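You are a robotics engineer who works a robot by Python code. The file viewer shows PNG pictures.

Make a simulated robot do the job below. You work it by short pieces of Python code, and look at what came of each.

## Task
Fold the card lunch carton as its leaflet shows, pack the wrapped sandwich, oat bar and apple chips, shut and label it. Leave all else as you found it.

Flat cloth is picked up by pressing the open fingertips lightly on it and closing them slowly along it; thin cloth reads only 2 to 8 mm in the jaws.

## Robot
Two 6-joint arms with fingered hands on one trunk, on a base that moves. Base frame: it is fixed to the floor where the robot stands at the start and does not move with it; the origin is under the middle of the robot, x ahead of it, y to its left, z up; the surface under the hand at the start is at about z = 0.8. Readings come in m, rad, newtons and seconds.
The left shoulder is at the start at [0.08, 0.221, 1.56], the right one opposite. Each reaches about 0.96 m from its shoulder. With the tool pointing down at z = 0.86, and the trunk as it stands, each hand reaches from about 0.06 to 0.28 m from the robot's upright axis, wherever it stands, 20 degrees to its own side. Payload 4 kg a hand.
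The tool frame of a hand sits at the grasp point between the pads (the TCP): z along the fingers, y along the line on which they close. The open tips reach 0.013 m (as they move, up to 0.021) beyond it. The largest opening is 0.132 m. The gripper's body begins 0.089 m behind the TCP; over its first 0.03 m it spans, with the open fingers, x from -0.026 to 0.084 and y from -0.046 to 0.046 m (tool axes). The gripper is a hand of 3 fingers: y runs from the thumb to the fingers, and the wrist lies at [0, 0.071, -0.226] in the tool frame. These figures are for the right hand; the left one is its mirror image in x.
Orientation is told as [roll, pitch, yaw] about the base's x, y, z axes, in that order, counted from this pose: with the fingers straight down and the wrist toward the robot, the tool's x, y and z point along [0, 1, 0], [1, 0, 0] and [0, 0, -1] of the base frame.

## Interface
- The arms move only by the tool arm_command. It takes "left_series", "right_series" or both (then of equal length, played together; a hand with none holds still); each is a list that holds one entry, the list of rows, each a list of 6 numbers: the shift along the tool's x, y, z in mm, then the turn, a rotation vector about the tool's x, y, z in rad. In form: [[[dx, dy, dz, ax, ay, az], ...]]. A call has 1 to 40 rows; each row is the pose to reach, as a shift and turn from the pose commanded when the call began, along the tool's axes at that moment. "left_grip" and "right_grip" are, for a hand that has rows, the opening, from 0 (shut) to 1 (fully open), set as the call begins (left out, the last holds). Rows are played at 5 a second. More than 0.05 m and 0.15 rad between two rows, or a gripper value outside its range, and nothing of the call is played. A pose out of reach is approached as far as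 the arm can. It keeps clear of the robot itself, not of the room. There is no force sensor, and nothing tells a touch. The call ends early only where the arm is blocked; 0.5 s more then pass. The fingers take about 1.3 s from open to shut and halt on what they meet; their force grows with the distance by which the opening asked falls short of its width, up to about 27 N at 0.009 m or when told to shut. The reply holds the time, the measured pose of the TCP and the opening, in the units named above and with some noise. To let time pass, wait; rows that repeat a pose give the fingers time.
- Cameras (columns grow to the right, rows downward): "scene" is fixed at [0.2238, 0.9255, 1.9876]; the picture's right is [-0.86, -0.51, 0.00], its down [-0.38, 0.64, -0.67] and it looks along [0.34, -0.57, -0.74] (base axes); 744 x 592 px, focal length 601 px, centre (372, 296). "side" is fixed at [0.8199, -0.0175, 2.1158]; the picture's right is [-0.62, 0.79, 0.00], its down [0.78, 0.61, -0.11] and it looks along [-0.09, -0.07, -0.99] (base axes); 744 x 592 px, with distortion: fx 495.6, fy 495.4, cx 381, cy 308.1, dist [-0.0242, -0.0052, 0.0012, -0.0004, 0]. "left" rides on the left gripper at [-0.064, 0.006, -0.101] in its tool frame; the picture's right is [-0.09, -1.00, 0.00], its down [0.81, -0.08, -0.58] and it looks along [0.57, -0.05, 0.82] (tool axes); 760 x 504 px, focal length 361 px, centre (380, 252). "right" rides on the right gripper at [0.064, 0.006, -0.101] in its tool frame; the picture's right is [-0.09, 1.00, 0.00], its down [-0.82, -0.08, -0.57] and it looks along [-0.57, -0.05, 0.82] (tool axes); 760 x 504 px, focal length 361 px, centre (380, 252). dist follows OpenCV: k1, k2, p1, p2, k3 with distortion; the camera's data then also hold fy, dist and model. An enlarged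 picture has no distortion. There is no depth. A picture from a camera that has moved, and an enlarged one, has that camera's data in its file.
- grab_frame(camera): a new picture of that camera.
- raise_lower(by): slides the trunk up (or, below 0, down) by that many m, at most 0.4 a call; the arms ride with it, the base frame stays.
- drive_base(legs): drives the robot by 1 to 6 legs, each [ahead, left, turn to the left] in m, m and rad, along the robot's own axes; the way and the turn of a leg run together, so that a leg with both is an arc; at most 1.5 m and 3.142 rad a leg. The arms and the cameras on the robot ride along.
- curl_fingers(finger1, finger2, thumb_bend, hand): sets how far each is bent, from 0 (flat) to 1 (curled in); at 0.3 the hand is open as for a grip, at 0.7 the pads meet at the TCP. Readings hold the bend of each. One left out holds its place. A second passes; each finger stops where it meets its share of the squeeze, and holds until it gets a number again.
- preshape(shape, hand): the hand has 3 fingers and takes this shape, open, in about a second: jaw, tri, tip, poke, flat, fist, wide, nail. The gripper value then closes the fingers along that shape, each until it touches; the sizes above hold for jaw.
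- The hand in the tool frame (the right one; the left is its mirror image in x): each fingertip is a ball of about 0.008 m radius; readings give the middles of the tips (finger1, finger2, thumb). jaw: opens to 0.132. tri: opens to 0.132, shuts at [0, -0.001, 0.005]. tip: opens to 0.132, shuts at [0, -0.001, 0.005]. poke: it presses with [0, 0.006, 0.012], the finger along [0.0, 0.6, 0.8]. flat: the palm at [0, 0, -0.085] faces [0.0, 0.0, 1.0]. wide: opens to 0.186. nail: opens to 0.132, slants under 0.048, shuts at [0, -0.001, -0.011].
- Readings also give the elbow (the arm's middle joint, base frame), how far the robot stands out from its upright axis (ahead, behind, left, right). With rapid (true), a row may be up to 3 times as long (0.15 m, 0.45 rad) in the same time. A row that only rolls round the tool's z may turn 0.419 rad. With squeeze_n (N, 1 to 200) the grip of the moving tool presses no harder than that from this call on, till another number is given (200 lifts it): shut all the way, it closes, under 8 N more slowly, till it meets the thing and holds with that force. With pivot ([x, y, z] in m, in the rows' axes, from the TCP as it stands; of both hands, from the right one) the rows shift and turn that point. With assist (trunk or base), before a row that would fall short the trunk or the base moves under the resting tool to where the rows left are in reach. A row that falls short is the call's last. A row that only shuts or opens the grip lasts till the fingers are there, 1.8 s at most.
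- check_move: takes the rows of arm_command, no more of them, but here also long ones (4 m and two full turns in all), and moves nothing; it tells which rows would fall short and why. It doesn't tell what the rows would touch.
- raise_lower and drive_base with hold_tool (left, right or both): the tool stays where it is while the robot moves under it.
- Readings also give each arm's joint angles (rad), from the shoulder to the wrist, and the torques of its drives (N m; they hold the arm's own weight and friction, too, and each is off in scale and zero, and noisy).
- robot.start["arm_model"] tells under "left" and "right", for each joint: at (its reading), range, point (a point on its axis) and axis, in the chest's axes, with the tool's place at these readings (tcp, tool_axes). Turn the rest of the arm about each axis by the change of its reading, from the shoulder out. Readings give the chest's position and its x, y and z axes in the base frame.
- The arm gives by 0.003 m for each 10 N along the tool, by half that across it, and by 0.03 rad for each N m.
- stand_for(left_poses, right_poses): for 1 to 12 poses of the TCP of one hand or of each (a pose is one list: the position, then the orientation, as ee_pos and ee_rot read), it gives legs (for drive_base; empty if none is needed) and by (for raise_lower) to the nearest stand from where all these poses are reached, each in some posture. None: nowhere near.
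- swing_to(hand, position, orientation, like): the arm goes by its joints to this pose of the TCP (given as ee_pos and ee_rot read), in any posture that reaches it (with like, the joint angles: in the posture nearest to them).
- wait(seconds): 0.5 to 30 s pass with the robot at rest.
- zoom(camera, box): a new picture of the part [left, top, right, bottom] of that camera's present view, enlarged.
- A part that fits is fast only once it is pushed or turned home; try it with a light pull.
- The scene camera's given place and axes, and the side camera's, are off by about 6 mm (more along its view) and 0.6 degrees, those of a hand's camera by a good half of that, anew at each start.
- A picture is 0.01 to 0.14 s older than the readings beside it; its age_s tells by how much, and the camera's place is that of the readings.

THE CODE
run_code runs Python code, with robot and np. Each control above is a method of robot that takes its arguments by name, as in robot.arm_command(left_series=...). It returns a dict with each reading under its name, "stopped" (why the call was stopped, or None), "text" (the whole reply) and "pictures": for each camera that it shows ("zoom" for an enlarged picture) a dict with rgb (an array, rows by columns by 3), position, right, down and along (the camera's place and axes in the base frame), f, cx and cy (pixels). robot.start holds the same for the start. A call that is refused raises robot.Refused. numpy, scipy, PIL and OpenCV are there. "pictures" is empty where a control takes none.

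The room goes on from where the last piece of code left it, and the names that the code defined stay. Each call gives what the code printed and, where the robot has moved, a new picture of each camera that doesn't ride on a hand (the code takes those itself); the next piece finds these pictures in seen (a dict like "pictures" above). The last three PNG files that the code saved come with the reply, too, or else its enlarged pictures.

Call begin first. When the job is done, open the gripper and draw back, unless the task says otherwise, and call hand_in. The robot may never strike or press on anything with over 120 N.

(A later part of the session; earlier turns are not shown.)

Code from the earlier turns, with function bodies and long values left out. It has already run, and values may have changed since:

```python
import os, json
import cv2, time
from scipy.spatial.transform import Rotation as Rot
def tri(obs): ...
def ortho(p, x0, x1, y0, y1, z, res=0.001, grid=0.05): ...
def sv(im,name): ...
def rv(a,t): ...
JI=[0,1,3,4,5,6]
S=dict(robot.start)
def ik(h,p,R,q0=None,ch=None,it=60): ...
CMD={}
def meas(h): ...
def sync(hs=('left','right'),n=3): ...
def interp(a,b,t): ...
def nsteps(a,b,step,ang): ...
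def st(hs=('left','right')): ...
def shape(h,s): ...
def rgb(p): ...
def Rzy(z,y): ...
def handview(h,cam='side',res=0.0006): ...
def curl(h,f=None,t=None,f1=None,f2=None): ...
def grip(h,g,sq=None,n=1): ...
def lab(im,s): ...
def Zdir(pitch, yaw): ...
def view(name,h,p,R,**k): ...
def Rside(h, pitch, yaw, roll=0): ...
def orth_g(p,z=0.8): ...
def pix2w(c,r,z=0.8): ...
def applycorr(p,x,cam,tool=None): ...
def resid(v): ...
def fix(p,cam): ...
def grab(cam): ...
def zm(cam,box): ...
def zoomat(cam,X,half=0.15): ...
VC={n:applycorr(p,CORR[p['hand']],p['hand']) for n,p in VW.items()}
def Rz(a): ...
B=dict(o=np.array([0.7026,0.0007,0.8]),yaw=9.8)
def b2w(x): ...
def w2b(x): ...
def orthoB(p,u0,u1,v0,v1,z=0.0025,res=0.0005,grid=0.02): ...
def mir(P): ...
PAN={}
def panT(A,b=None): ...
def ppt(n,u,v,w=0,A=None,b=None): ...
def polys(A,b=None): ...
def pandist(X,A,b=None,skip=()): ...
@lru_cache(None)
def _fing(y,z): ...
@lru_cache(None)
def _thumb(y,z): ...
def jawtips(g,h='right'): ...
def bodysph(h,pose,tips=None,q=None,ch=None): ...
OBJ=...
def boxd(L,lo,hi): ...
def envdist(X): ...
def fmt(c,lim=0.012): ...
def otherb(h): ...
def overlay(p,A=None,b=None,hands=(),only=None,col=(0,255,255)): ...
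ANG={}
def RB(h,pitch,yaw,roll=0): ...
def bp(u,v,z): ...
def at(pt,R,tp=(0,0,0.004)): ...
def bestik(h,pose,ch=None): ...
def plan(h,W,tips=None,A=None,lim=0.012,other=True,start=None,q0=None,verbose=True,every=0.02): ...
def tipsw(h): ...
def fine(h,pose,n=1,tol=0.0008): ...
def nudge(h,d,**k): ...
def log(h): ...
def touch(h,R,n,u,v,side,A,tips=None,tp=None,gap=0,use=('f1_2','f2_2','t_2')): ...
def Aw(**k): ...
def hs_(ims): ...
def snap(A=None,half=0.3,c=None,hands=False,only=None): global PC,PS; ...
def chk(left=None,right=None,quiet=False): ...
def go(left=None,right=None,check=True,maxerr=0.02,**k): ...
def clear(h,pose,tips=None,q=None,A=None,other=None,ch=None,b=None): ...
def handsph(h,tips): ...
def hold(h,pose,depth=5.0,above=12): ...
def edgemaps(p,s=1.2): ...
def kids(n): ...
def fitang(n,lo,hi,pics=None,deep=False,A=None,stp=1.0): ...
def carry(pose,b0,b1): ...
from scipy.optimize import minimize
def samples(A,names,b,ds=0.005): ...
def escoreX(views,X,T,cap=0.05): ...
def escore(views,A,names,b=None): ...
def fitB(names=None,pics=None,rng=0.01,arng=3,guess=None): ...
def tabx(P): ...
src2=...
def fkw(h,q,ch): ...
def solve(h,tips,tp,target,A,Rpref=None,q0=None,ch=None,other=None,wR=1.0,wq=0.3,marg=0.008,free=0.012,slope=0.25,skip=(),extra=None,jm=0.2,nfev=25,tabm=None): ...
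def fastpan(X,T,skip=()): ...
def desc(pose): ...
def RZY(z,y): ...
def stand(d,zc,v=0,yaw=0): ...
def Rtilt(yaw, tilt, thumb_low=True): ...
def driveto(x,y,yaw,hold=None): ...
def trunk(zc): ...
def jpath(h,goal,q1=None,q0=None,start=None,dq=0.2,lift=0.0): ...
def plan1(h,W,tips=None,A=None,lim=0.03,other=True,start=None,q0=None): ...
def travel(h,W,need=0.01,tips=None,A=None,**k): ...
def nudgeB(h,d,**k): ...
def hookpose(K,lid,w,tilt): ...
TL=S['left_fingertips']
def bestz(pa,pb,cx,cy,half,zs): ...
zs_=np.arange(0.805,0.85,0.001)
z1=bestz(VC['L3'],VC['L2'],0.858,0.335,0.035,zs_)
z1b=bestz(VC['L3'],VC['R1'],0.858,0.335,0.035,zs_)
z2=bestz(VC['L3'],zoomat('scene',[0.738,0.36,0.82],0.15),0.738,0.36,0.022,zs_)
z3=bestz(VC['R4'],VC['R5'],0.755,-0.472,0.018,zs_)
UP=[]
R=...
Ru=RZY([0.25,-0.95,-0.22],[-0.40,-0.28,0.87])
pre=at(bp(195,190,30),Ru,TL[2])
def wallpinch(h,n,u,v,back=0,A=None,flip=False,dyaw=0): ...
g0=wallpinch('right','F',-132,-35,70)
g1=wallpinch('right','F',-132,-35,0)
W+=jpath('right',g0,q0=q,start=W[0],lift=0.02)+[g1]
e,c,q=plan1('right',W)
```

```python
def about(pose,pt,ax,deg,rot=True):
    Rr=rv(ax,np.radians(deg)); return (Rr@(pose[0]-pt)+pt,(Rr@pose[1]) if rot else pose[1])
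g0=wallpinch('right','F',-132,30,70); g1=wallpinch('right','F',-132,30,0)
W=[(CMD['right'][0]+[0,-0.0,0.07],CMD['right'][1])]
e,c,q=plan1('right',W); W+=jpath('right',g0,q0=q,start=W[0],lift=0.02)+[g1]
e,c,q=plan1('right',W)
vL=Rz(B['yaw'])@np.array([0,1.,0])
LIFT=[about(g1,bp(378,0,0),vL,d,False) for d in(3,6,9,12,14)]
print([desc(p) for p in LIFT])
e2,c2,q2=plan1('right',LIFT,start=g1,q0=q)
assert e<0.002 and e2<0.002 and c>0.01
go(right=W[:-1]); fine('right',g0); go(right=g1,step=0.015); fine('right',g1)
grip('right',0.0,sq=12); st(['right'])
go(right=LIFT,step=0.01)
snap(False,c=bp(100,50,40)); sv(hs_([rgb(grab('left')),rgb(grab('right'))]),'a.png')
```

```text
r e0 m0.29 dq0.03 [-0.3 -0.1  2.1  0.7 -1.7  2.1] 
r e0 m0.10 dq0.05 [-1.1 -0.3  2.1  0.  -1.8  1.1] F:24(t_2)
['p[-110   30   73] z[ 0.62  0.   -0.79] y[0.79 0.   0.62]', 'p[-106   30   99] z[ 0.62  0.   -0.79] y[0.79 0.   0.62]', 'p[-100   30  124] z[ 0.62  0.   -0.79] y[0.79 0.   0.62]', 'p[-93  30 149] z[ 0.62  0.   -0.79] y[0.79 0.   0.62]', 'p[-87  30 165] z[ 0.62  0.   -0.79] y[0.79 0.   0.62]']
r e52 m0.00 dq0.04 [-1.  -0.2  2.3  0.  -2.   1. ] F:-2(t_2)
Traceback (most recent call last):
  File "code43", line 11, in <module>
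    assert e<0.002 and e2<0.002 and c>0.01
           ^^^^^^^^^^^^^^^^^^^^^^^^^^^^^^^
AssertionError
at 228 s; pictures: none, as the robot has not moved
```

```python
for v in(-60,-25,30):
  for dy in(-60,-40,-20,20,40):
    g1=wallpinch('right','F',-132,v,0,dyaw=dy); top=about(g1,bp(378,0,0),vL,13,False)
    a=bestik('right',g1); b=ik('right',*top,a[0])
    print(v,dy,desc(g1),'%.3f %.2f | %.3f %.2f'%(a[1],a[2],b[1],b[2]),np.round(b[0][JI],1),fmt(clear('right',g1,None,a[0]),0.02))
```

```text
-60 -60 p[-112  -57   46] z[ 0.31 -0.87 -0.39] y[0.79 0.   0.62] 0.112 0.00 | 0.269 0.00 [-1.   0.1  1.8 -0.3 -2.   1.5] F:-13(cam) eFL:12(cam)
-60 -40 p[-113  -57   47] z[ 0.47 -0.64 -0.6 ] y[0.79 0.   0.62] 0.064 0.00 | 0.216 0.00 [-1.  -0.   2.1 -0.2 -2.   1.3] F:4(cam)
-60 -20 p[-113  -59   48] z[ 0.58 -0.34 -0.74] y[0.79 0.   0.62] 0.000 0.04 | 0.125 0.00 [-0.9 -0.2  2.3 -0.1 -2.   1.1] 
-60 20 p[-113  -61   48] z[ 0.58  0.34 -0.74] y[ 0.79 -0.    0.62] 0.000 0.34 | 0.000 0.06 [-0.3 -0.6  2.5  0.3 -1.9  0.2] 
-60 40 p[-113  -63   47] z[ 0.47  0.64 -0.6 ] y[ 0.79 -0.    0.62] 0.000 0.31 | 0.000 0.01 [ 0.1 -0.5  2.4  0.6 -2.  -0.3] 
-25 -60 p[-112  -22   46] z[ 0.31 -0.87 -0.39] y[0.79 0.   0.62] 0.106 0.00 | 0.259 0.00 [-1.   0.2  1.7 -0.2 -2.   1.6] F:-13(cam) eFL:-9(cam)
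-25 -40 p[-113  -22   47] z[ 0.47 -0.64 -0.6 ] y[0.79 0.   0.62] 0.067 0.00 | 0.217 0.00 [-1.1  0.   2.  -0.2 -2.   1.4] F:4(cam) eFL:11(cam)
-25 -20 p[-113  -24   48] z[ 0.58 -0.34 -0.74] y[0.79 0.   0.62] 0.000 0.02 | 0.133 0.00 [-1.  -0.2  2.3 -0.1 -2.   1.2] 
-25 20 p[-113  -26   48] z[ 0.58  0.34 -0.74] y[ 0.79 -0.    0.62] 0.000 0.36 | 0.000 0.09 [-0.5 -0.5  2.5  0.3 -1.9  0.4] 
-25 40 p[-113  -28   47] z[ 0.47  0.64 -0.6 ] y[ 0.79 -0.    0.62] 0.000 0.42 | 0.000 0.11 [-0.1 -0.5  2.4  0.6 -1.9 -0.1] 
30 -60 p[-112   33   46] z[ 0.31 -0.87 -0.39] y[0.79 0.   0.62] 0.087 0.00 | 0.232 0.00 [-1.1  0.3  1.5 -0.1 -2.   1.7] eFL:-13(cam) F:12(palm)
30 -40 p[-113   33   47] z[ 0.47 -0.64 -0.6 ] y[0.79 0.   0.62] 0.063 0.00 | 0.205 0.00 [-1.1  0.2  1.9 -0.1 -2.   1.5] eFL:8(cam)
30 -20 p[-113   31   48] z[ 0.58 -0.34 -0.74] y[0.79 0.   0.62] 0.000 0.00 | 0.136 0.00 [-1.1 -0.   2.1 -0.1 -2.   1.3] 
30 20 p[-113   29   48] z[ 0.58  0.34 -0.74] y[ 0.79 -0.    0.62] 0.000 0.41 | 0.000 0.14 [-0.7 -0.4  2.4  0.2 -1.9  0.6] 
30 40 p[-113   27   47] z[ 0.47  0.64 -0.6 ] y[ 0.79 -0.    0.62] 0.000 0.47 | 0.000 0.19 [-0.4 -0.5  2.4  0.5 -1.8  0.1]
at 228 s; pictures: none, as the robot has not moved
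```

```python
g0=wallpinch('right','F',-130,28,70,dyaw=32); g1=wallpinch('right','F',-130,28,0,dyaw=32)
W=[(CMD['right'][0]+[0,-0.0,0.07],CMD['right'][1])]
e,c,q=plan1('right',W); W+=jpath('right',g0,q0=q,start=W[0],lift=0.02)+[g1]
e,c,q=plan1('right',W)
for f in(1,0.75,0.5,0.25,0):
    LIFT=[(about(g1,bp(378,0,0),vL,d,False)[0],rv(vL,np.radians(d*f))@g1[1]) for d in(3,6,9,12)]
    e2,c2,q2=plan1('right',LIFT,start=g1,q0=q)
    if e2<0.001 and abs(q2[5])<1.97: break
print(f)
assert e<0.002 and e2<0.002 and c>0.01
go(right=W[:-1]); fine('right',g0); go(right=g1,step=0.015); fine('right',g1)
grip('right',0.0,sq=12); st(['right'])
go(right=LIFT,step=0.01)
snap(False,c=bp(100,50,40)); sv(hs_([rgb(grab('left')),rgb(grab('right'))]),'a.png')
```

```text
r e0 m0.29 dq0.03 [-0.3 -0.1  2.1  0.7 -1.7  2.1] 
r e0 m0.23 dq0.10 [-0.6 -0.6  2.1  0.4 -1.4  0.2] F:7(t_2) table:30(t_2)
r e0 m0.01 dq0.07 [-0.4 -0.4  2.3  0.6 -2.   0.4] F:-2(t_2)
r e0 m0.07 dq0.06 [-0.5 -0.4  2.4  0.5 -1.9  0.4] F:-2(t_2)
0.75
Traceback (most recent call last):
  File "code45", line 10, in <module>
    assert e<0.002 and e2<0.002 and c>0.01
           ^^^^^^^^^^^^^^^^^^^^^^^^^^^^^^^
AssertionError
at 228 s; pictures: none, as the robot has not moved
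```

```python
W=[(CMD['right'][0]+[0,-0.0,0.07],CMD['right'][1])]
e,c,q=plan1('right',W); W+=jpath('right',g0,q0=q,start=W[0],lift=0.04)+[g1]
e,c,q=plan1('right',W)
assert e<0.002 and c>0.01
go(right=W[:-1]); fine('right',g0); go(right=g1,step=0.015); fine('right',g1)
grip('right',0.0,sq=12); st(['right'])
go(right=LIFT,step=0.01)
snap(False,c=bp(100,50,40)); sv(hs_([rgb(grab('left')),rgb(grab('right'))]),'a.png')
```

```text
r e0 m0.29 dq0.03 [-0.3 -0.1  2.1  0.7 -1.7  2.1] 
r e0 m0.21 dq0.10 [-0.6 -0.6  2.1  0.4 -1.4  0.2] F:16(t_2) table:30(t_2)
right p [0.5186 0.004  0.8964] rpy [ 31.9 -38.1  -2.6] err mm [ 1.6 -1.4  4. ] deg [-0.1 -0.1 -0. ] w 0.0537 jaw q [-0.52 -0.72  2.35  0.41 -1.51  0.19]
right p [0.5157 0.0072 0.8918] rpy [ 32.3 -38.2  -2.7] err mm [-1.3  1.8 -0.6] deg [ 0.2 -0.2  0.1] w 0.0537 jaw q [-0.55 -0.73  2.34  0.41 -1.48  0.2 ]
right p [0.5527 0.0412 0.8455] rpy [ 32.3 -38.3  -2.7] err mm [-2.5  0.4 -0.1] deg [ 0.2 -0.3  0.1] w 0.0537 jaw q [-0.62 -0.57  2.13  0.4  -1.4   0.25]
right p [0.5558 0.0416 0.845 ] rpy [ 31.8 -37.7  -2.5] err mm [ 0.6  0.8 -0.6] deg [-0.1  0.3  0. ] w 0.0537 jaw q [-0.6  -0.56  2.13  0.41 -1.43  0.24]
right grip 0.0 [[0.0123, 0.0061, 0.0052], [-0.0123, 0.0049, 0.0043], [0.0004, -0.0119, 0.0045]] [0.71, 0.71, 0.67] 0.0026 None
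right p [0.5558 0.0415 0.8448] rpy [ 31.8 -37.6  -2.3] err mm [ 0.6  0.7 -0.8] deg [-0.1  0.4  0.1] w 0.0026 jaw q [-0.6  -0.56  2.13  0.41 -1.43  0.24]
right p [0.5769 0.0408 0.9428] rpy [ 31.7 -28.9  -2.7] err mm [ 1.5  0.9 -3.7] deg [-0.2  0.1 -0.2] w 0.0031 jaw q [-0.47 -0.4   2.35  0.53 -1.93  0.37]
at 242 s; pictures: scene, side, s.png, a.png
```

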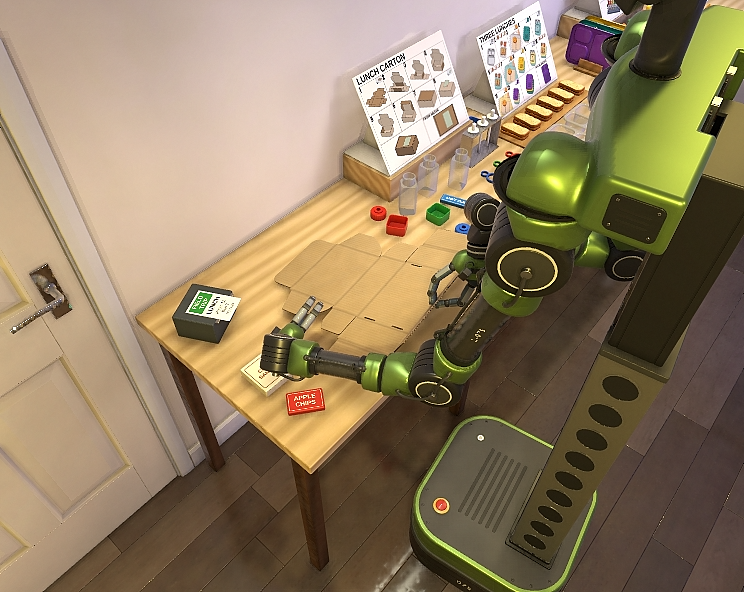

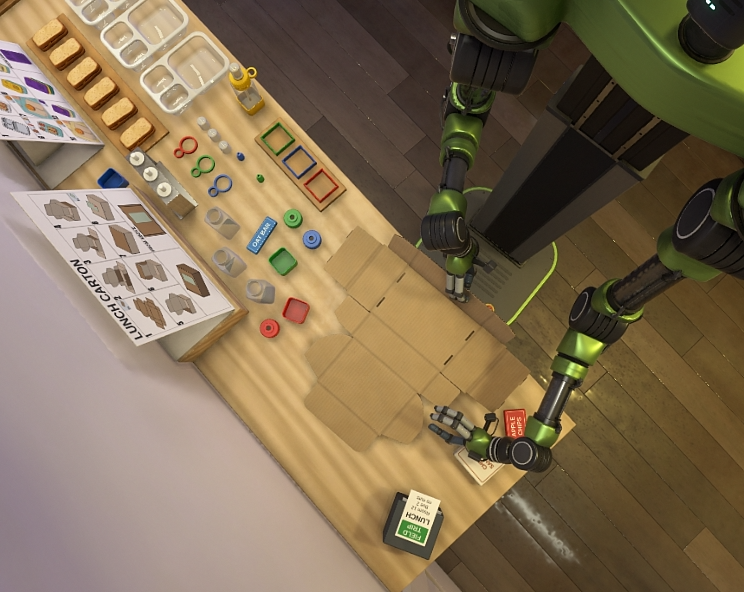

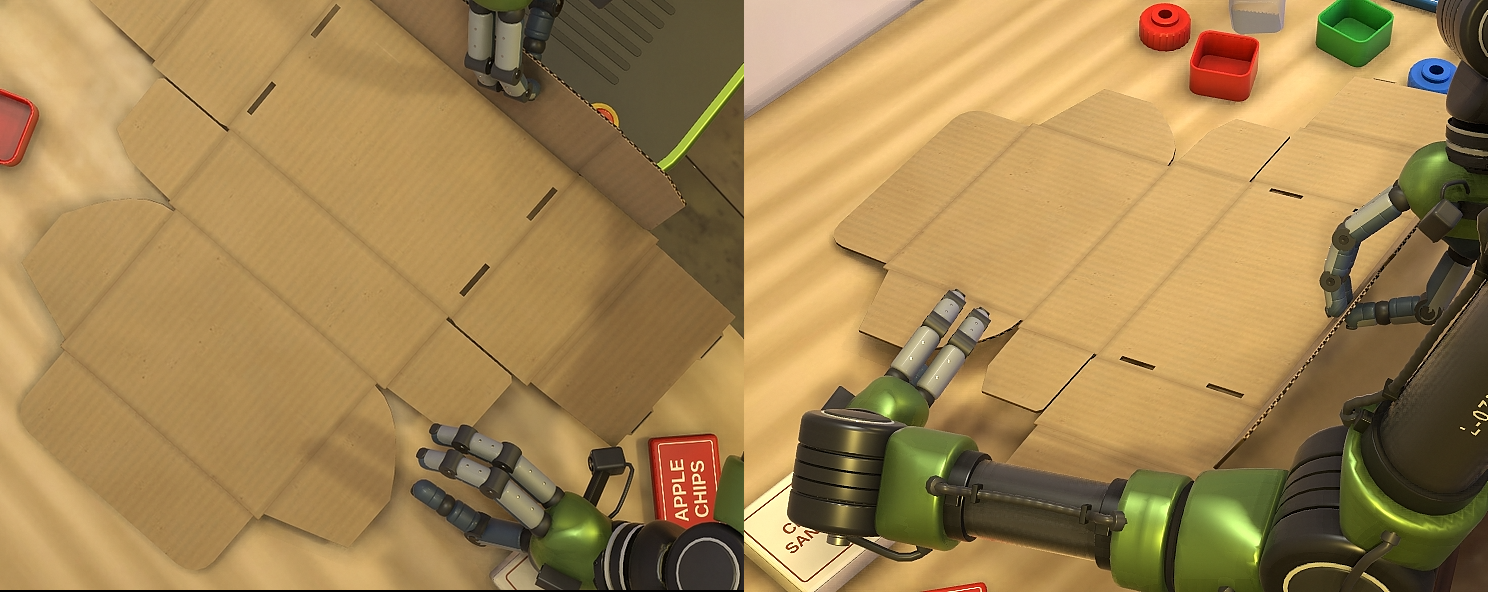

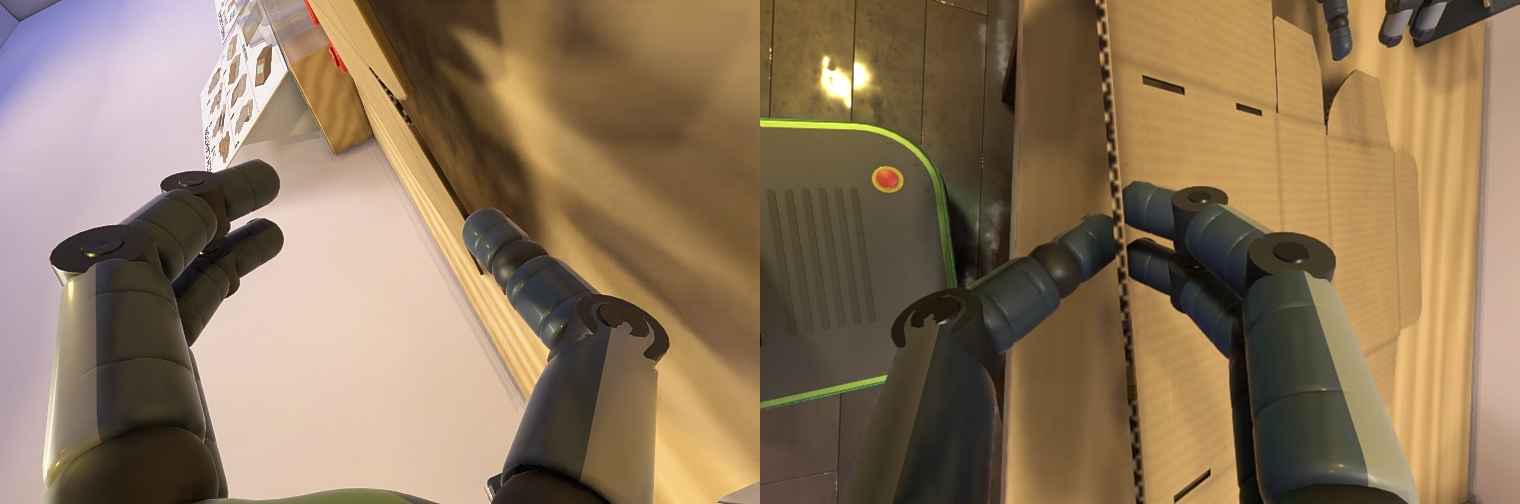

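```python
def fitall(keys,A,b,pics,names=None,sig=(3,1.3),steps=None,iters=2):
    """keys: 'x','y','z','yaw','tx','ty' or panel names"""
    names=names or list(PAN)
    def unpack(x):
        a=dict(A); bb=dict(b); o=np.array(b['o'],float); t=list(b.get('tilt',(0,0)))
        for k,v in zip(keys,x):
            if k in 'xyz' and len(k)==1: o['xyz'.index(k)]+=v/1000
            elif k=='yaw': bb['yaw']=b['yaw']+v*0.3
            elif k=='tx': t[0]+=v*0.4
            elif k=='ty': t[1]+=v*0.5
            else: a[k]=A.get(k,0)+v*0.7
        bb['o']=o; bb['tilt']=tuple(t); return a,bb
    x=np.zeros(len(keys))
    for s in sig:
        views=[(p,edgemaps(p,s)) for p in pics]
        def f(x): a,bb=unpack(x); return -escoreX(views,*samples(a,names,bb),cap=0.03/s)
        for it in range(iters):
            r=minimize(f,x,method='Nelder-Mead',options=dict(initial_simplex=np.vstack([x,x+np.eye(len(x))*s*(1 if it%2==0 else -1)]),xatol=0.1,fatol=1e-2,maxfev=120*len(x))); x=r.x
    a,bb=unpack(x); print('score %.1f'%-r.fun,np.round(bb['o'],4),'yaw %.1f'%bb['yaw'],np.round(bb['tilt'],1),{k:round(a[k],1) for k in keys if k in PAN}); return a,bb
c0=tri([(PS,451,319),(PC,1095-744,355)]); c1=tri([(PS,227,129),(PC,1253-744,181)]); c2=tri([(PS,578,178),(PC,1259-744,411)]); print(c0,c1,c2)
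Rb=Rzy(np.cross(c0[0]-c2[0],c0[0]-c1[0]),c0[0]-c1[0]); e=Rot.from_matrix(Rb).as_euler('xyz',degrees=True); print(e)
bT=dict(o=(c1[0]+c2[0])/2-[0,0,0.0024],yaw=e[2],tilt=(e[0],e[1]))
aT,bT=fitall(['x','y','z','yaw','tx','ty','K','lid','tuck'],Aw(K=3,lid=3,tuck=1),bT,[PS,PC])
sv(hs_([overlay(PS,aT,bT),overlay(PC,aT,bT)]),'s.png')
for u,v in[(200,164),(200,110),(160,110),(140,185),(90,185),(71,282)]: print(u,v,np.round(w2b(ppt('wL' if u>156 else 'eKL' if u>77 else 'iL',u,v,0,aT,bT))*1000))
for pose in[pre,at(bp(195,190,19),Ru,TL[2]),at(bp(190,150,19),Ru,TL[2]),at(bp(190,112,19),Ru,TL[2])]:
    print(fmt(clear('left',pose,TL,None,aT,None,None,bT),0.03))
```

```text
(array([0.75099457, 0.1221611 , 0.85792882]), [0.00044569767548388524, 0.00044569767548369345]) (array([ 0.74116969, -0.11283873,  0.85606197]), [0.000986669462846437, 0.000986669462846483]) (array([0.6042374 , 0.12987024, 0.89258832]), [0.0010374340199053352, 0.0010374340199054777])
[ 0.46722101 13.26565551 -2.28681576]
score 41.0 [0.6727 0.0102 0.8728] yaw -2.3 [ 0.3 14.4] {'K': np.float64(2.7), 'lid': np.float64(1.9), 'tuck': np.float64(-0.5)}
200 164 [202. 165.  32.]
200 110 [202. 111.  32.]
160 110 [163. 111.  39.]
140 185 [143. 186.  43.]
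90 185 [ 94. 186.  53.]
71 282 [ 75. 283.  58.]
iL:-6(cam) wL:14(t_2) table:18(t_0) sand:18(t_0)
iL:-10(cam) table:7(t_0) sand:12(t_0) wL:18(t_2)
iL:-12(cam) wL:6(t_2) table:7(t_0) pL:9(cam) SL:15(cam) sand:24(palm) eKL:26(cam)
SL:-16(cam) pL:-12(cam) iL:-12(cam) eKL:-11(cam) wL:6(t_2) lid:6(t_2) table:7(t_0) K:27(t_2)
at 242 s; pictures: s.png
```

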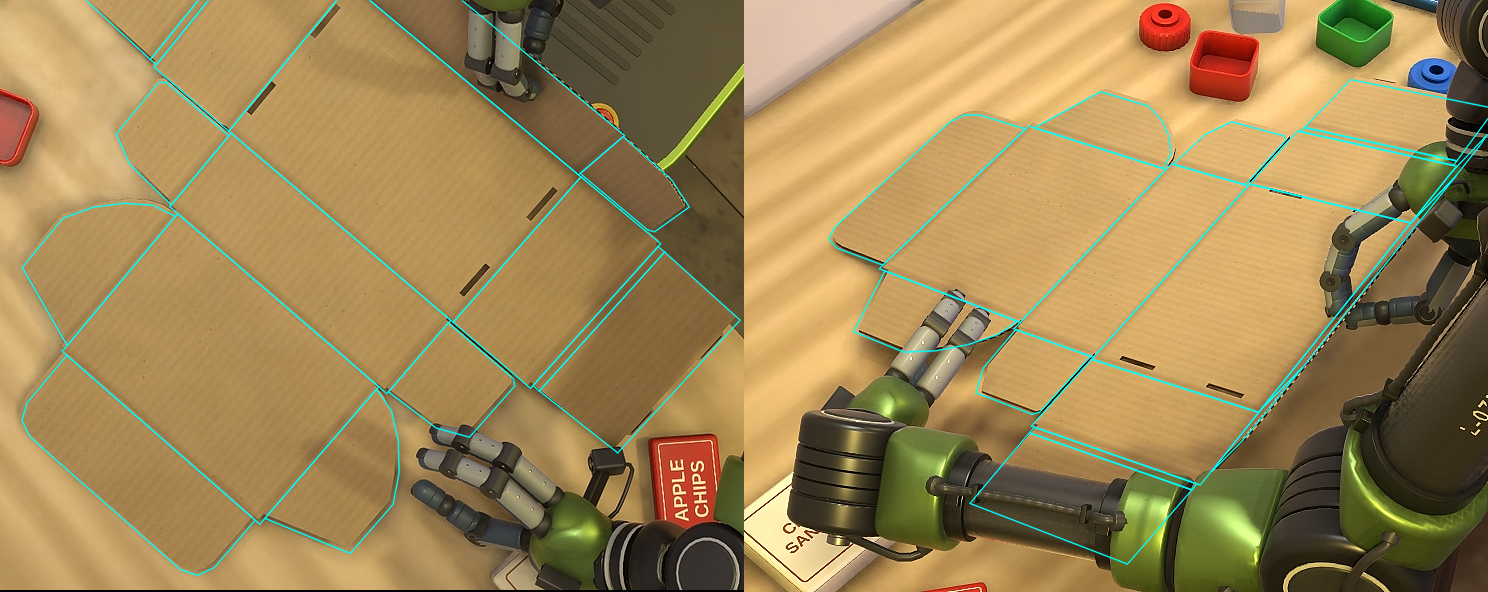

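```python
exec(src2.replace('nfev=25,tabm=None','nfev=25,b=None').replace('T=panT(A); q0','T=panT(A,b); q0'))
def plan1(h,W,tips=None,A=None,lim=0.03,other=True,start=None,q0=None,b=None):
    if isinstance(W,tuple): W=[W]
    cur=start or CMD[h]; q=np.array(q0 if q0 is not None else S[h+'_joint angles']); ob=otherb(h) if other is True else other
    best={};e_=0;m_=9;dq=0
    for w in W:
        k=nsteps(cur,w,0.012,0.08)
        for j in range(k):
            pose=interp(cur,w,(j+1)/k); q1,e,m=ik(h,*pose,q); e_=max(e_,e); m_=min(m_,m); dq=max(dq,np.abs(q1-q).max()); q=q1
            for n,v in clear(h,pose,tips,q,A,ob,None,b).items():
                if n not in best or v[0]<best[n][0]: best[n]=v
        cur=w
    print('%s e%.0f m%.2f dq%.2f'%(h[0],e_*1000,m_,dq),np.round(q[JI],1),fmt(best,lim))
    return e_,min(v[0] for v in best.values()),q
Ri=Rtilt(-82,64)
W=[at(bp(205,200,40),Ru,TL[2]),at(bp(190,195,45),Ri,TL[2]),at(bp(180,178,16),Ri,TL[2]),at(bp(182,140,16),Ri,TL[2]),at(bp(186,100,16),Ri,TL[2])]
cur=CMD['left']; q=None
for w in W:
    e,c,q=plan1('left',w,A=aT,b=bT,start=cur,q0=q); cur=w
UP=[]; R=Ri
for K,lid,w in[(14,3,0),(22,6,0),(33,9,0),(45,9,0),(57,9,0),(69,9,0),(80,9,0)]:
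    A=Aw(K=K,lid=lid,wL=w); tg=ppt('lid',186,96,-10.5,A)
    pose,q,c=solve('left',TL,TL[2],tg,A,R,q,marg=0.010,slope=0.1,wR=1,wq=0.5); R=pose[1]
    print(K,'cost %.2f'%c,desc(pose),np.round(q[JI],1),fmt(clear('left',pose,TL,q,A),0.025)); UP.append((pose,A))
```

```text
l e0 m0.77 dq0.02 [ 0.3  0.2  1.3  0.7 -1.2 -2. ] iL:2(cam) sand:15(t_0) wL:17(t_2) table:23(t_0)
l e0 m0.38 dq0.08 [ 0.2  0.4  1.2  0.4 -1.6 -1.6] sand:17(t_0) iL:18(cam) wL:20(t_2) table:30(t_0)
l e0 m0.41 dq0.03 [ 0.2  0.3  1.2  0.4 -1.5 -1.6] table:7(t_2) wL:17(t_2) eKL:29(t_2)
l e0 m0.47 dq0.02 [ 0.1  0.3  1.2  0.4 -1.5 -1.6] table:7(t_2) wL:8(t_2) eKL:21(t_1) lid:28(t_2)
l e0 m0.50 dq0.02 [-0.   0.3  1.2  0.4 -1.5 -1.5] wL:-0(t_1) table:7(t_2) lid:8(t_2) eKL:10(t_0) K:21(t_2)
14 cost 2.03 p[165  88  55] z[ 0.28 -0.95 -0.14] y[-0.46 -0.26  0.85] [ 0.1  0.1  1.3  0.8 -1.  -2. ] lid:1(t_2) wL:2(t_2) table:3(t_0) eKL:6(t_0) K:18(t_2) SL:21(cam) pL:23(cam) iL:25(cam)
22 cost 0.01 p[161  92  73] z[ 0.27 -0.96 -0.03] y[-0.46 -0.16  0.87] [ 0.1  0.1  1.3  1.  -1.  -2.1] lid:1(t_2) wL:2(t_2) eKL:7(t_0) table:13(t_0) K:18(t_2)
33 cost 0.00 p[151  94  94] z[ 0.26 -0.97  0.01] y[-0.47 -0.11  0.87] [ 0.1  0.1  1.4  1.  -1.1 -2. ] lid:1(t_2) wL:2(t_2) eKL:7(t_0) K:17(t_2)
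45 cost 0.00 p[137  96 112] z[ 0.24 -0.97  0.05] y[-0.49 -0.07  0.87] [ 0.1  0.   1.4  1.  -1.1 -2. ] lid:1(t_2) wL:2(t_2) eKL:8(t_0) K:16(t_1)
57 cost 0.00 p[119  98 127] z[ 0.19 -0.98  0.09] y[-0.5  -0.02  0.86] [ 0.2  0.   1.5  1.1 -1.2 -2.1] lid:1(t_2) wL:2(t_2) eKL:9(t_0) K:15(t_1)
69 cost 0.00 p[ 99 100 138] z[ 0.13 -0.99  0.11] y[-0.52  0.03  0.85] [ 0.2 -0.   1.5  1.1 -1.3 -2.1] lid:1(t_2) wL:2(t_2) eKL:9(t_0) K:15(t_1)
80 cost 0.00 p[ 78 102 144] z[ 0.07 -0.99  0.11] y[-0.53  0.06  0.84] [ 0.2 -0.   1.5  1.1 -1.3 -2.2] lid:1(t_2) wL:2(t_2) eKL:9(t_0) K:15(t_1)
at 242 s; pictures: none, as the robot has not moved
```

```python
go(left=W[:3],step=0.015); fine('left',W[2]); a=grab('left'); go(left=W[3:],step=0.01); b_=grab('left')
go(right=LIFT[:-1][::-1]+[(g1[0]-[0,0,0.0],g1[1])],step=0.01)
grip('right',0.4)
go(right=g0,step=0.015)
snap(False,c=bp(100,50,40)); sv(hs_([rgb(a),rgb(b_)]),'a.png')
```

```text
left p [0.8549 0.1628 0.8558] rpy [  0.4 -64.4 -85.1] err mm [ 0.3 -1.   0.1] deg [-0.4 -0.2 -0.2] w 0.0659 jaw q [ 0.15  0.31  1.22  0.43 -1.55 -1.62]
left p [0.8549 0.1636 0.856 ] rpy [ -0.1 -63.8 -84.2] err mm [ 0.3 -0.2  0.3] deg [0.2 0.1 0.3] w 0.0659 jaw q [ 0.15  0.31  1.23  0.42 -1.55 -1.61]
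left p [0.8568 0.0848 0.8565] rpy [ -0.1 -63.9 -84.2] err mm [-0.2 -0.8  0.8] deg [0.1 0.1 0.3] w 0.0659 jaw q [-0.    0.3   1.24  0.42 -1.49 -1.46]
right p [0.5565 0.0424 0.8455] rpy [ 31.5 -37.8  -2.4] err mm [ 1.3  1.6 -0.1] deg [-0.4  0.2 -0.1] w 0.0019 jaw q [-0.61 -0.55  2.13  0.4  -1.43  0.25]
right grip 0.4 [[0.0123, 0.0337, 0.0053], [-0.0123, 0.0341, 0.0052], [0.0003, -0.0349, 0.0035]] [0.55, 0.54, 0.54] 0.052 None
right p [0.5178 0.0061 0.8921] rpy [ 31.9 -38.1  -2.7] err mm [ 0.8  0.7 -0.3] deg [-0.1 -0.1 -0.2] w 0.0519 jaw q [-0.54 -0.72  2.34  0.41 -1.49  0.2 ]
at 254 s; pictures: scene, side, s.png, a.png
```

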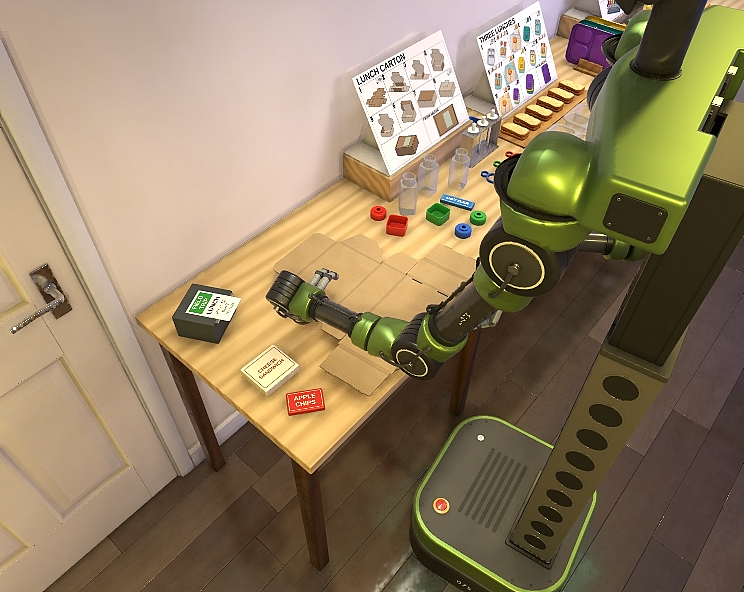

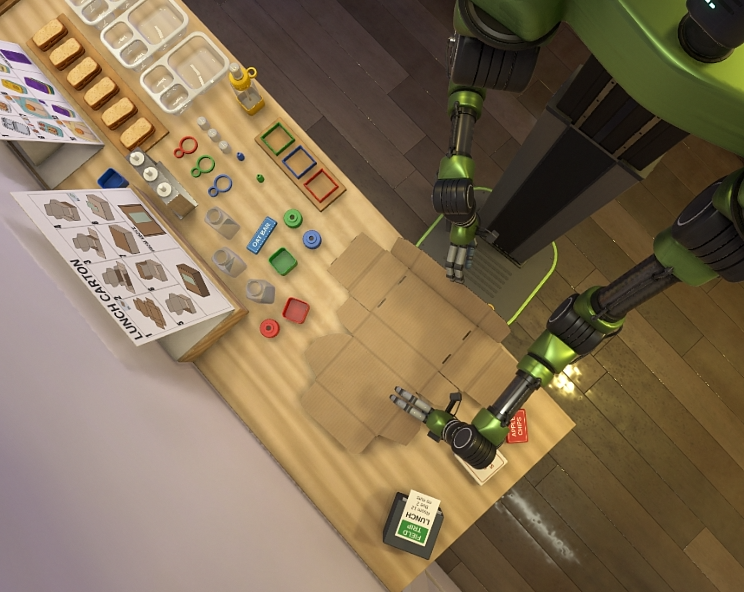

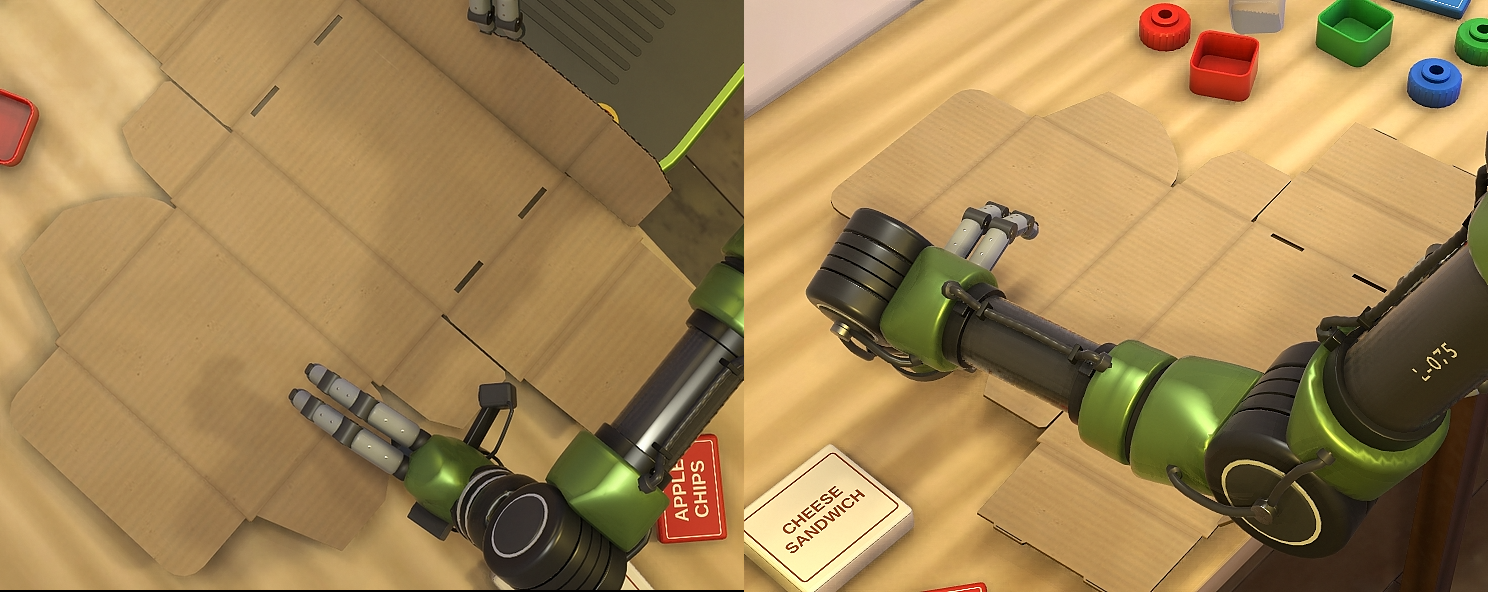

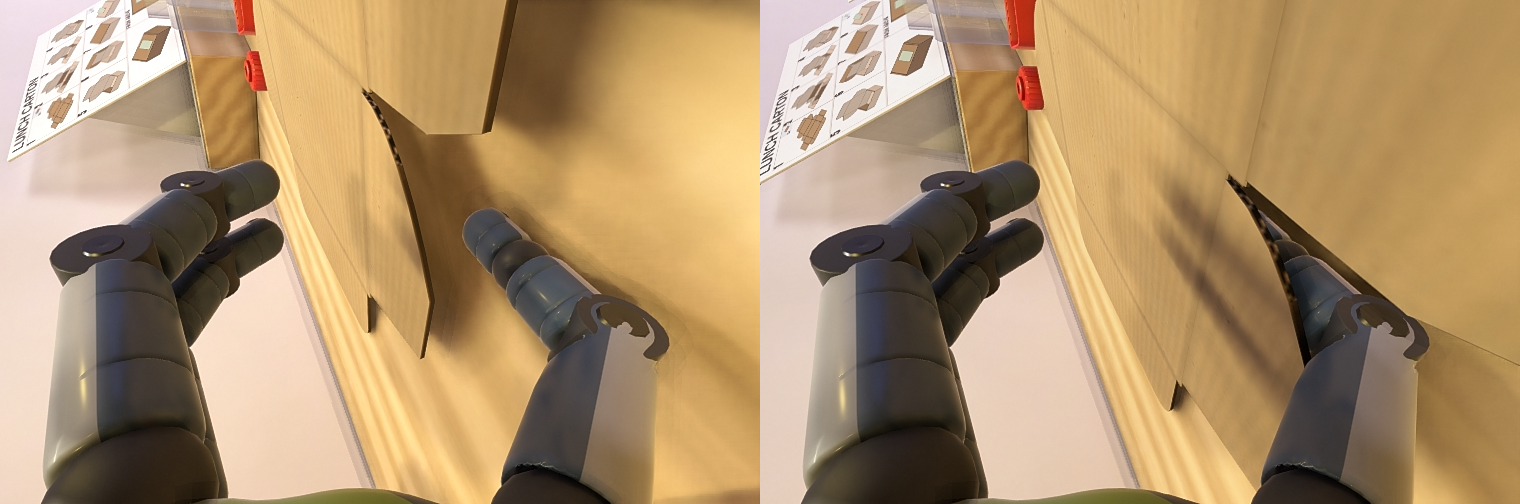

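```python
Rh=RB('right',90,0)
W=[(g0[0]+[0.01,0,0.03],g0[1])]
e,c,q=plan1('right',W); W+=jpath('right',at(bp(0,-10,70),Rh),q0=q,start=W[0],lift=0.04)
travel('right',W)
grip('right',1.0)
hold('right',at(bp(0,-10,10.5),Rh),depth=8,above=28)
snap(False,c=bp(60,30,40)); fitB(['base','F','eFL','eFR','SL','SR','iL','iR'],rng=0.008,arng=2)
UP=[]; R=Ri; q=S['left_joint angles']
for K,lid,w in[(14,3,0),(22,6,0),(33,9,0),(45,9,0),(57,9,0),(68,9,0)]:
    A=Aw(K=K,lid=lid,wL=w); tg=ppt('lid',186,96,-10.5,A)
    pose,q,c=solve('left',TL,TL[2],tg,A,R,q,marg=0.010,slope=0.1,wR=1,wq=0.5,skip=('wL',) if K<20 else ()); R=pose[1]
    print(K,'cost %.2f'%c,desc(pose),np.round(q[JI],1),fmt(clear('left',pose,TL,q,A,otherb('left')),0.025)); UP.append((pose,A))
print(fmt(clear('right',meas('right'),None,S['right_joint angles'],A),0.03))
go(left=[a[0] for a in UP[:3]],step=0.006); log('right')
snap(UP[2][1],c=bp(100,30,60))
```

```text
r e0 m0.16 dq0.05 [-0.5 -0.7  2.4  0.4 -1.6  0.2] 
r e0 m0.16 dq0.07 [-0.3 -0.1  2.   0.6 -1.6  2. ] 
right p [0.6669 0.0015 0.8725] rpy [ -0.2   0.  -92.8] err mm [ 1.7  1.6 -1.5] deg [ 0.   0.2 -0.2] w 0.0519 jaw q [-0.33 -0.1   1.96  0.65 -1.58  2.03]
right grip 1.0 [[0.0113, 0.0741, 0.0046], [-0.0123, 0.0732, 0.005], [0.0003, -0.0734, 0.0047]] [0.3, 0.3, 0.3] 0.1308 None
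right p [0.6637 0.0012 0.842 ] rpy [  0.2   0.1 -92.4] err mm [-1.5  1.3 -0.5] deg [ 0.1 -0.2  0.2] w 0.1315 jaw q [-0.33 -0.13  1.89  0.65 -1.5   1.96]
cmd z 6.5 meas 15.2 tips [[14.8, -84.1, 10.6], [-9.9, -84.4, 9.7], [1.2, 65.0, 11.1]] tq [ 0.9   1.61  0.18 -0.78  0.06 -0.14]
B [670.3  10.   -3.5] score 18.6
14 cost 0.02 p[186  86  61] z[ 0.13 -0.94 -0.3 ] y[ 0.03 -0.3   0.95] [ 0.   0.3  1.1  0.6 -1.4 -1.6] wL:-5(t_1) lid:0(t_2) table:10(t_2) eKL:16(t_0) K:18(t_2)
22 cost 0.05 p[181  97  78] z[ 0.21 -0.98 -0.05] y[ 0.01 -0.05  1.  ] [ 0.1  0.3  1.   0.8 -1.4 -1.7] lid:1(t_2) wL:2(t_2) eKL:9(t_0) table:12(t_0) K:16(t_1)
33 cost 0.00 p[171  99  99] z[ 0.18 -0.98  0.  ] y[-0.01 -0.    1.  ] [ 0.1  0.3  1.1  0.9 -1.4 -1.7] lid:1(t_2) wL:2(t_2) eKL:10(t_0) K:16(t_1)
45 cost 0.00 p[157 101 118] z[ 0.13 -0.99  0.05] y[-0.02  0.04  1.  ] [ 0.1  0.3  1.1  0.9 -1.5 -1.7] lid:1(t_2) wL:2(t_2) eKL:10(t_0) K:15(t_1)
57 cost 0.00 p[139 102 133] z[ 0.08 -0.99  0.08] y[-0.06  0.07  1.  ] [ 0.2  0.3  1.2  0.9 -1.6 -1.8] lid:1(t_2) wL:2(t_2) eKL:9(t_0) K:15(t_1)
68 cost 0.02 p[113 104 142] z[ 0.07 -0.99  0.13] y[-0.24  0.11  0.96] [ 0.2  0.1  1.3  1.  -1.5 -1.9] lid:1(t_2) wL:2(t_2) eKL:8(t_0) K:14(t_1)
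base:-0(f2_2) table:2(f2_2) SR:25(f2_2)
left p [0.8471 0.0993 0.9   ] rpy [  81.9  -89.2 -165.1] err mm [-0.1  1.   0.9] deg [ 0.2 -0.2  0.2] w 0.0658 jaw q [ 0.13  0.28  1.13  0.88 -1.45 -1.7 ]
cmd z 6.5 meas 15.3 tips [[11.7, -84.7, 11.1], [-12.9, -84.5, 10.1], [-3.8, 64.2, 10.8]] tq [-0.55  1.22  0.79 -0.44  0.19 -0.21]
at 268 s; pictures: scene, side, s.png
```

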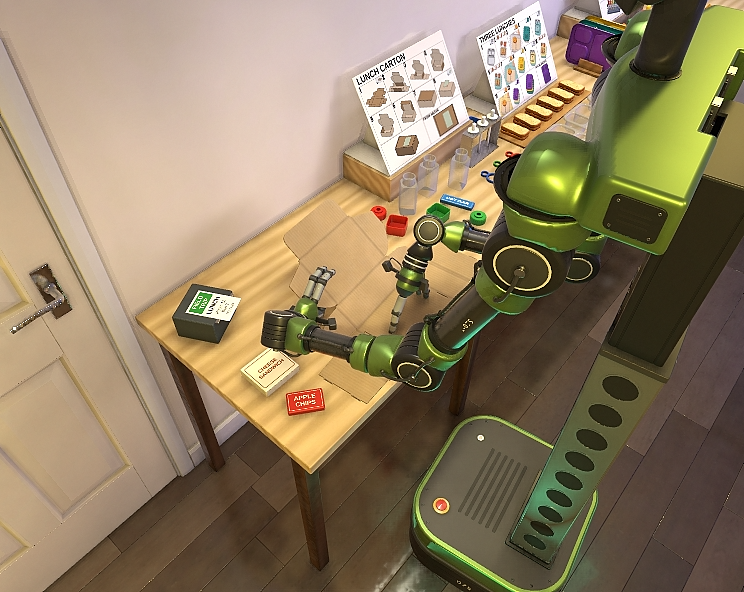

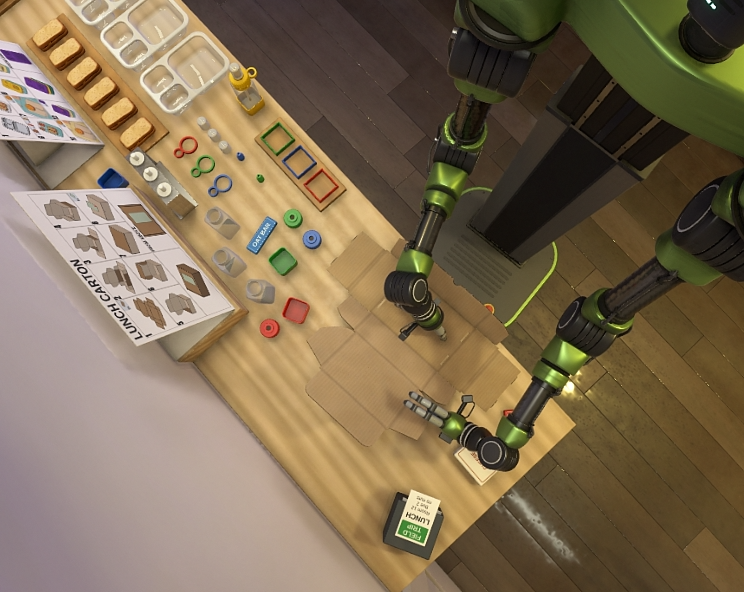

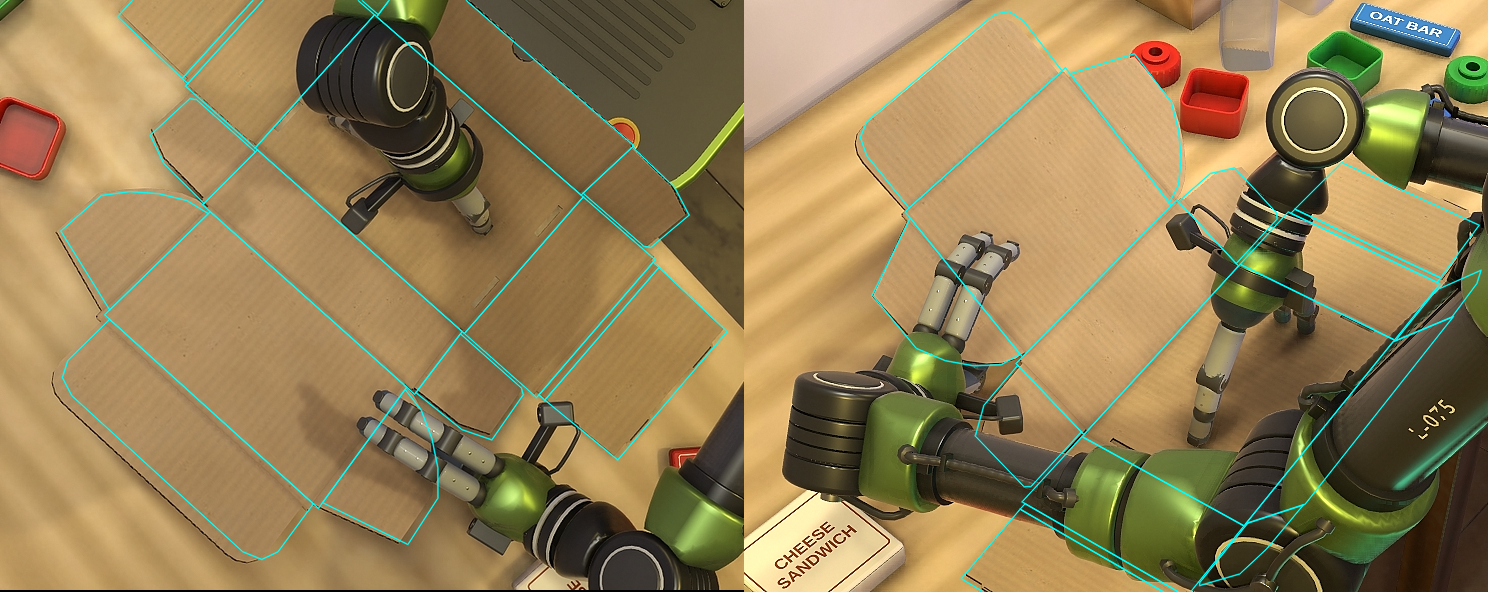

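```python
go(left=[a[0] for a in UP[3:]],step=0.006); log('right')
snap(UP[-1][1],c=bp(80,30,80)); os.rename('s.png','s1.png')
go(left=[a[0] for a in UP[1:-1][::-1]],step=0.01)
snap(False,c=bp(80,30,80)); a,_=fitall(['K','lid'],Aw(K=33,lid=-1),{**B,'tilt':(0,0)},[PS,PC],names=kids('K')); ANG.update(a); snap(c=bp(80,30,80))
```

```text
left p [0.7889 0.1071 0.9435] rpy [119.5 -74.9 152.2] err mm [-0.3  0.5  1.6] deg [0.1 0.2 0.4] w 0.0659 jaw q [ 0.18  0.13  1.36  1.02 -1.51 -1.89]
cmd z 6.5 meas 14.0 tips [[10.5, -83.4, 9.5], [-13.9, -83.6, 8.8], [-4.8, 65.2, 9.5]] tq [-0.48  1.    0.12 -0.39  0.1  -0.15]
left p [0.8548 0.0964 0.8805] rpy [  6.  -87.  -87.3] err mm [-1.9  0.9  2.2] deg [-0.1 -0.   0. ] w 0.0657 jaw q [ 0.12  0.29  1.08  0.83 -1.39 -1.68]
score 15.9 [0.6703 0.01   0.8   ] yaw -3.5 [0 0] {'K': np.float64(32.5), 'lid': np.float64(-1.2)}
at 275 s; pictures: scene, side, s1.png, s.png
```

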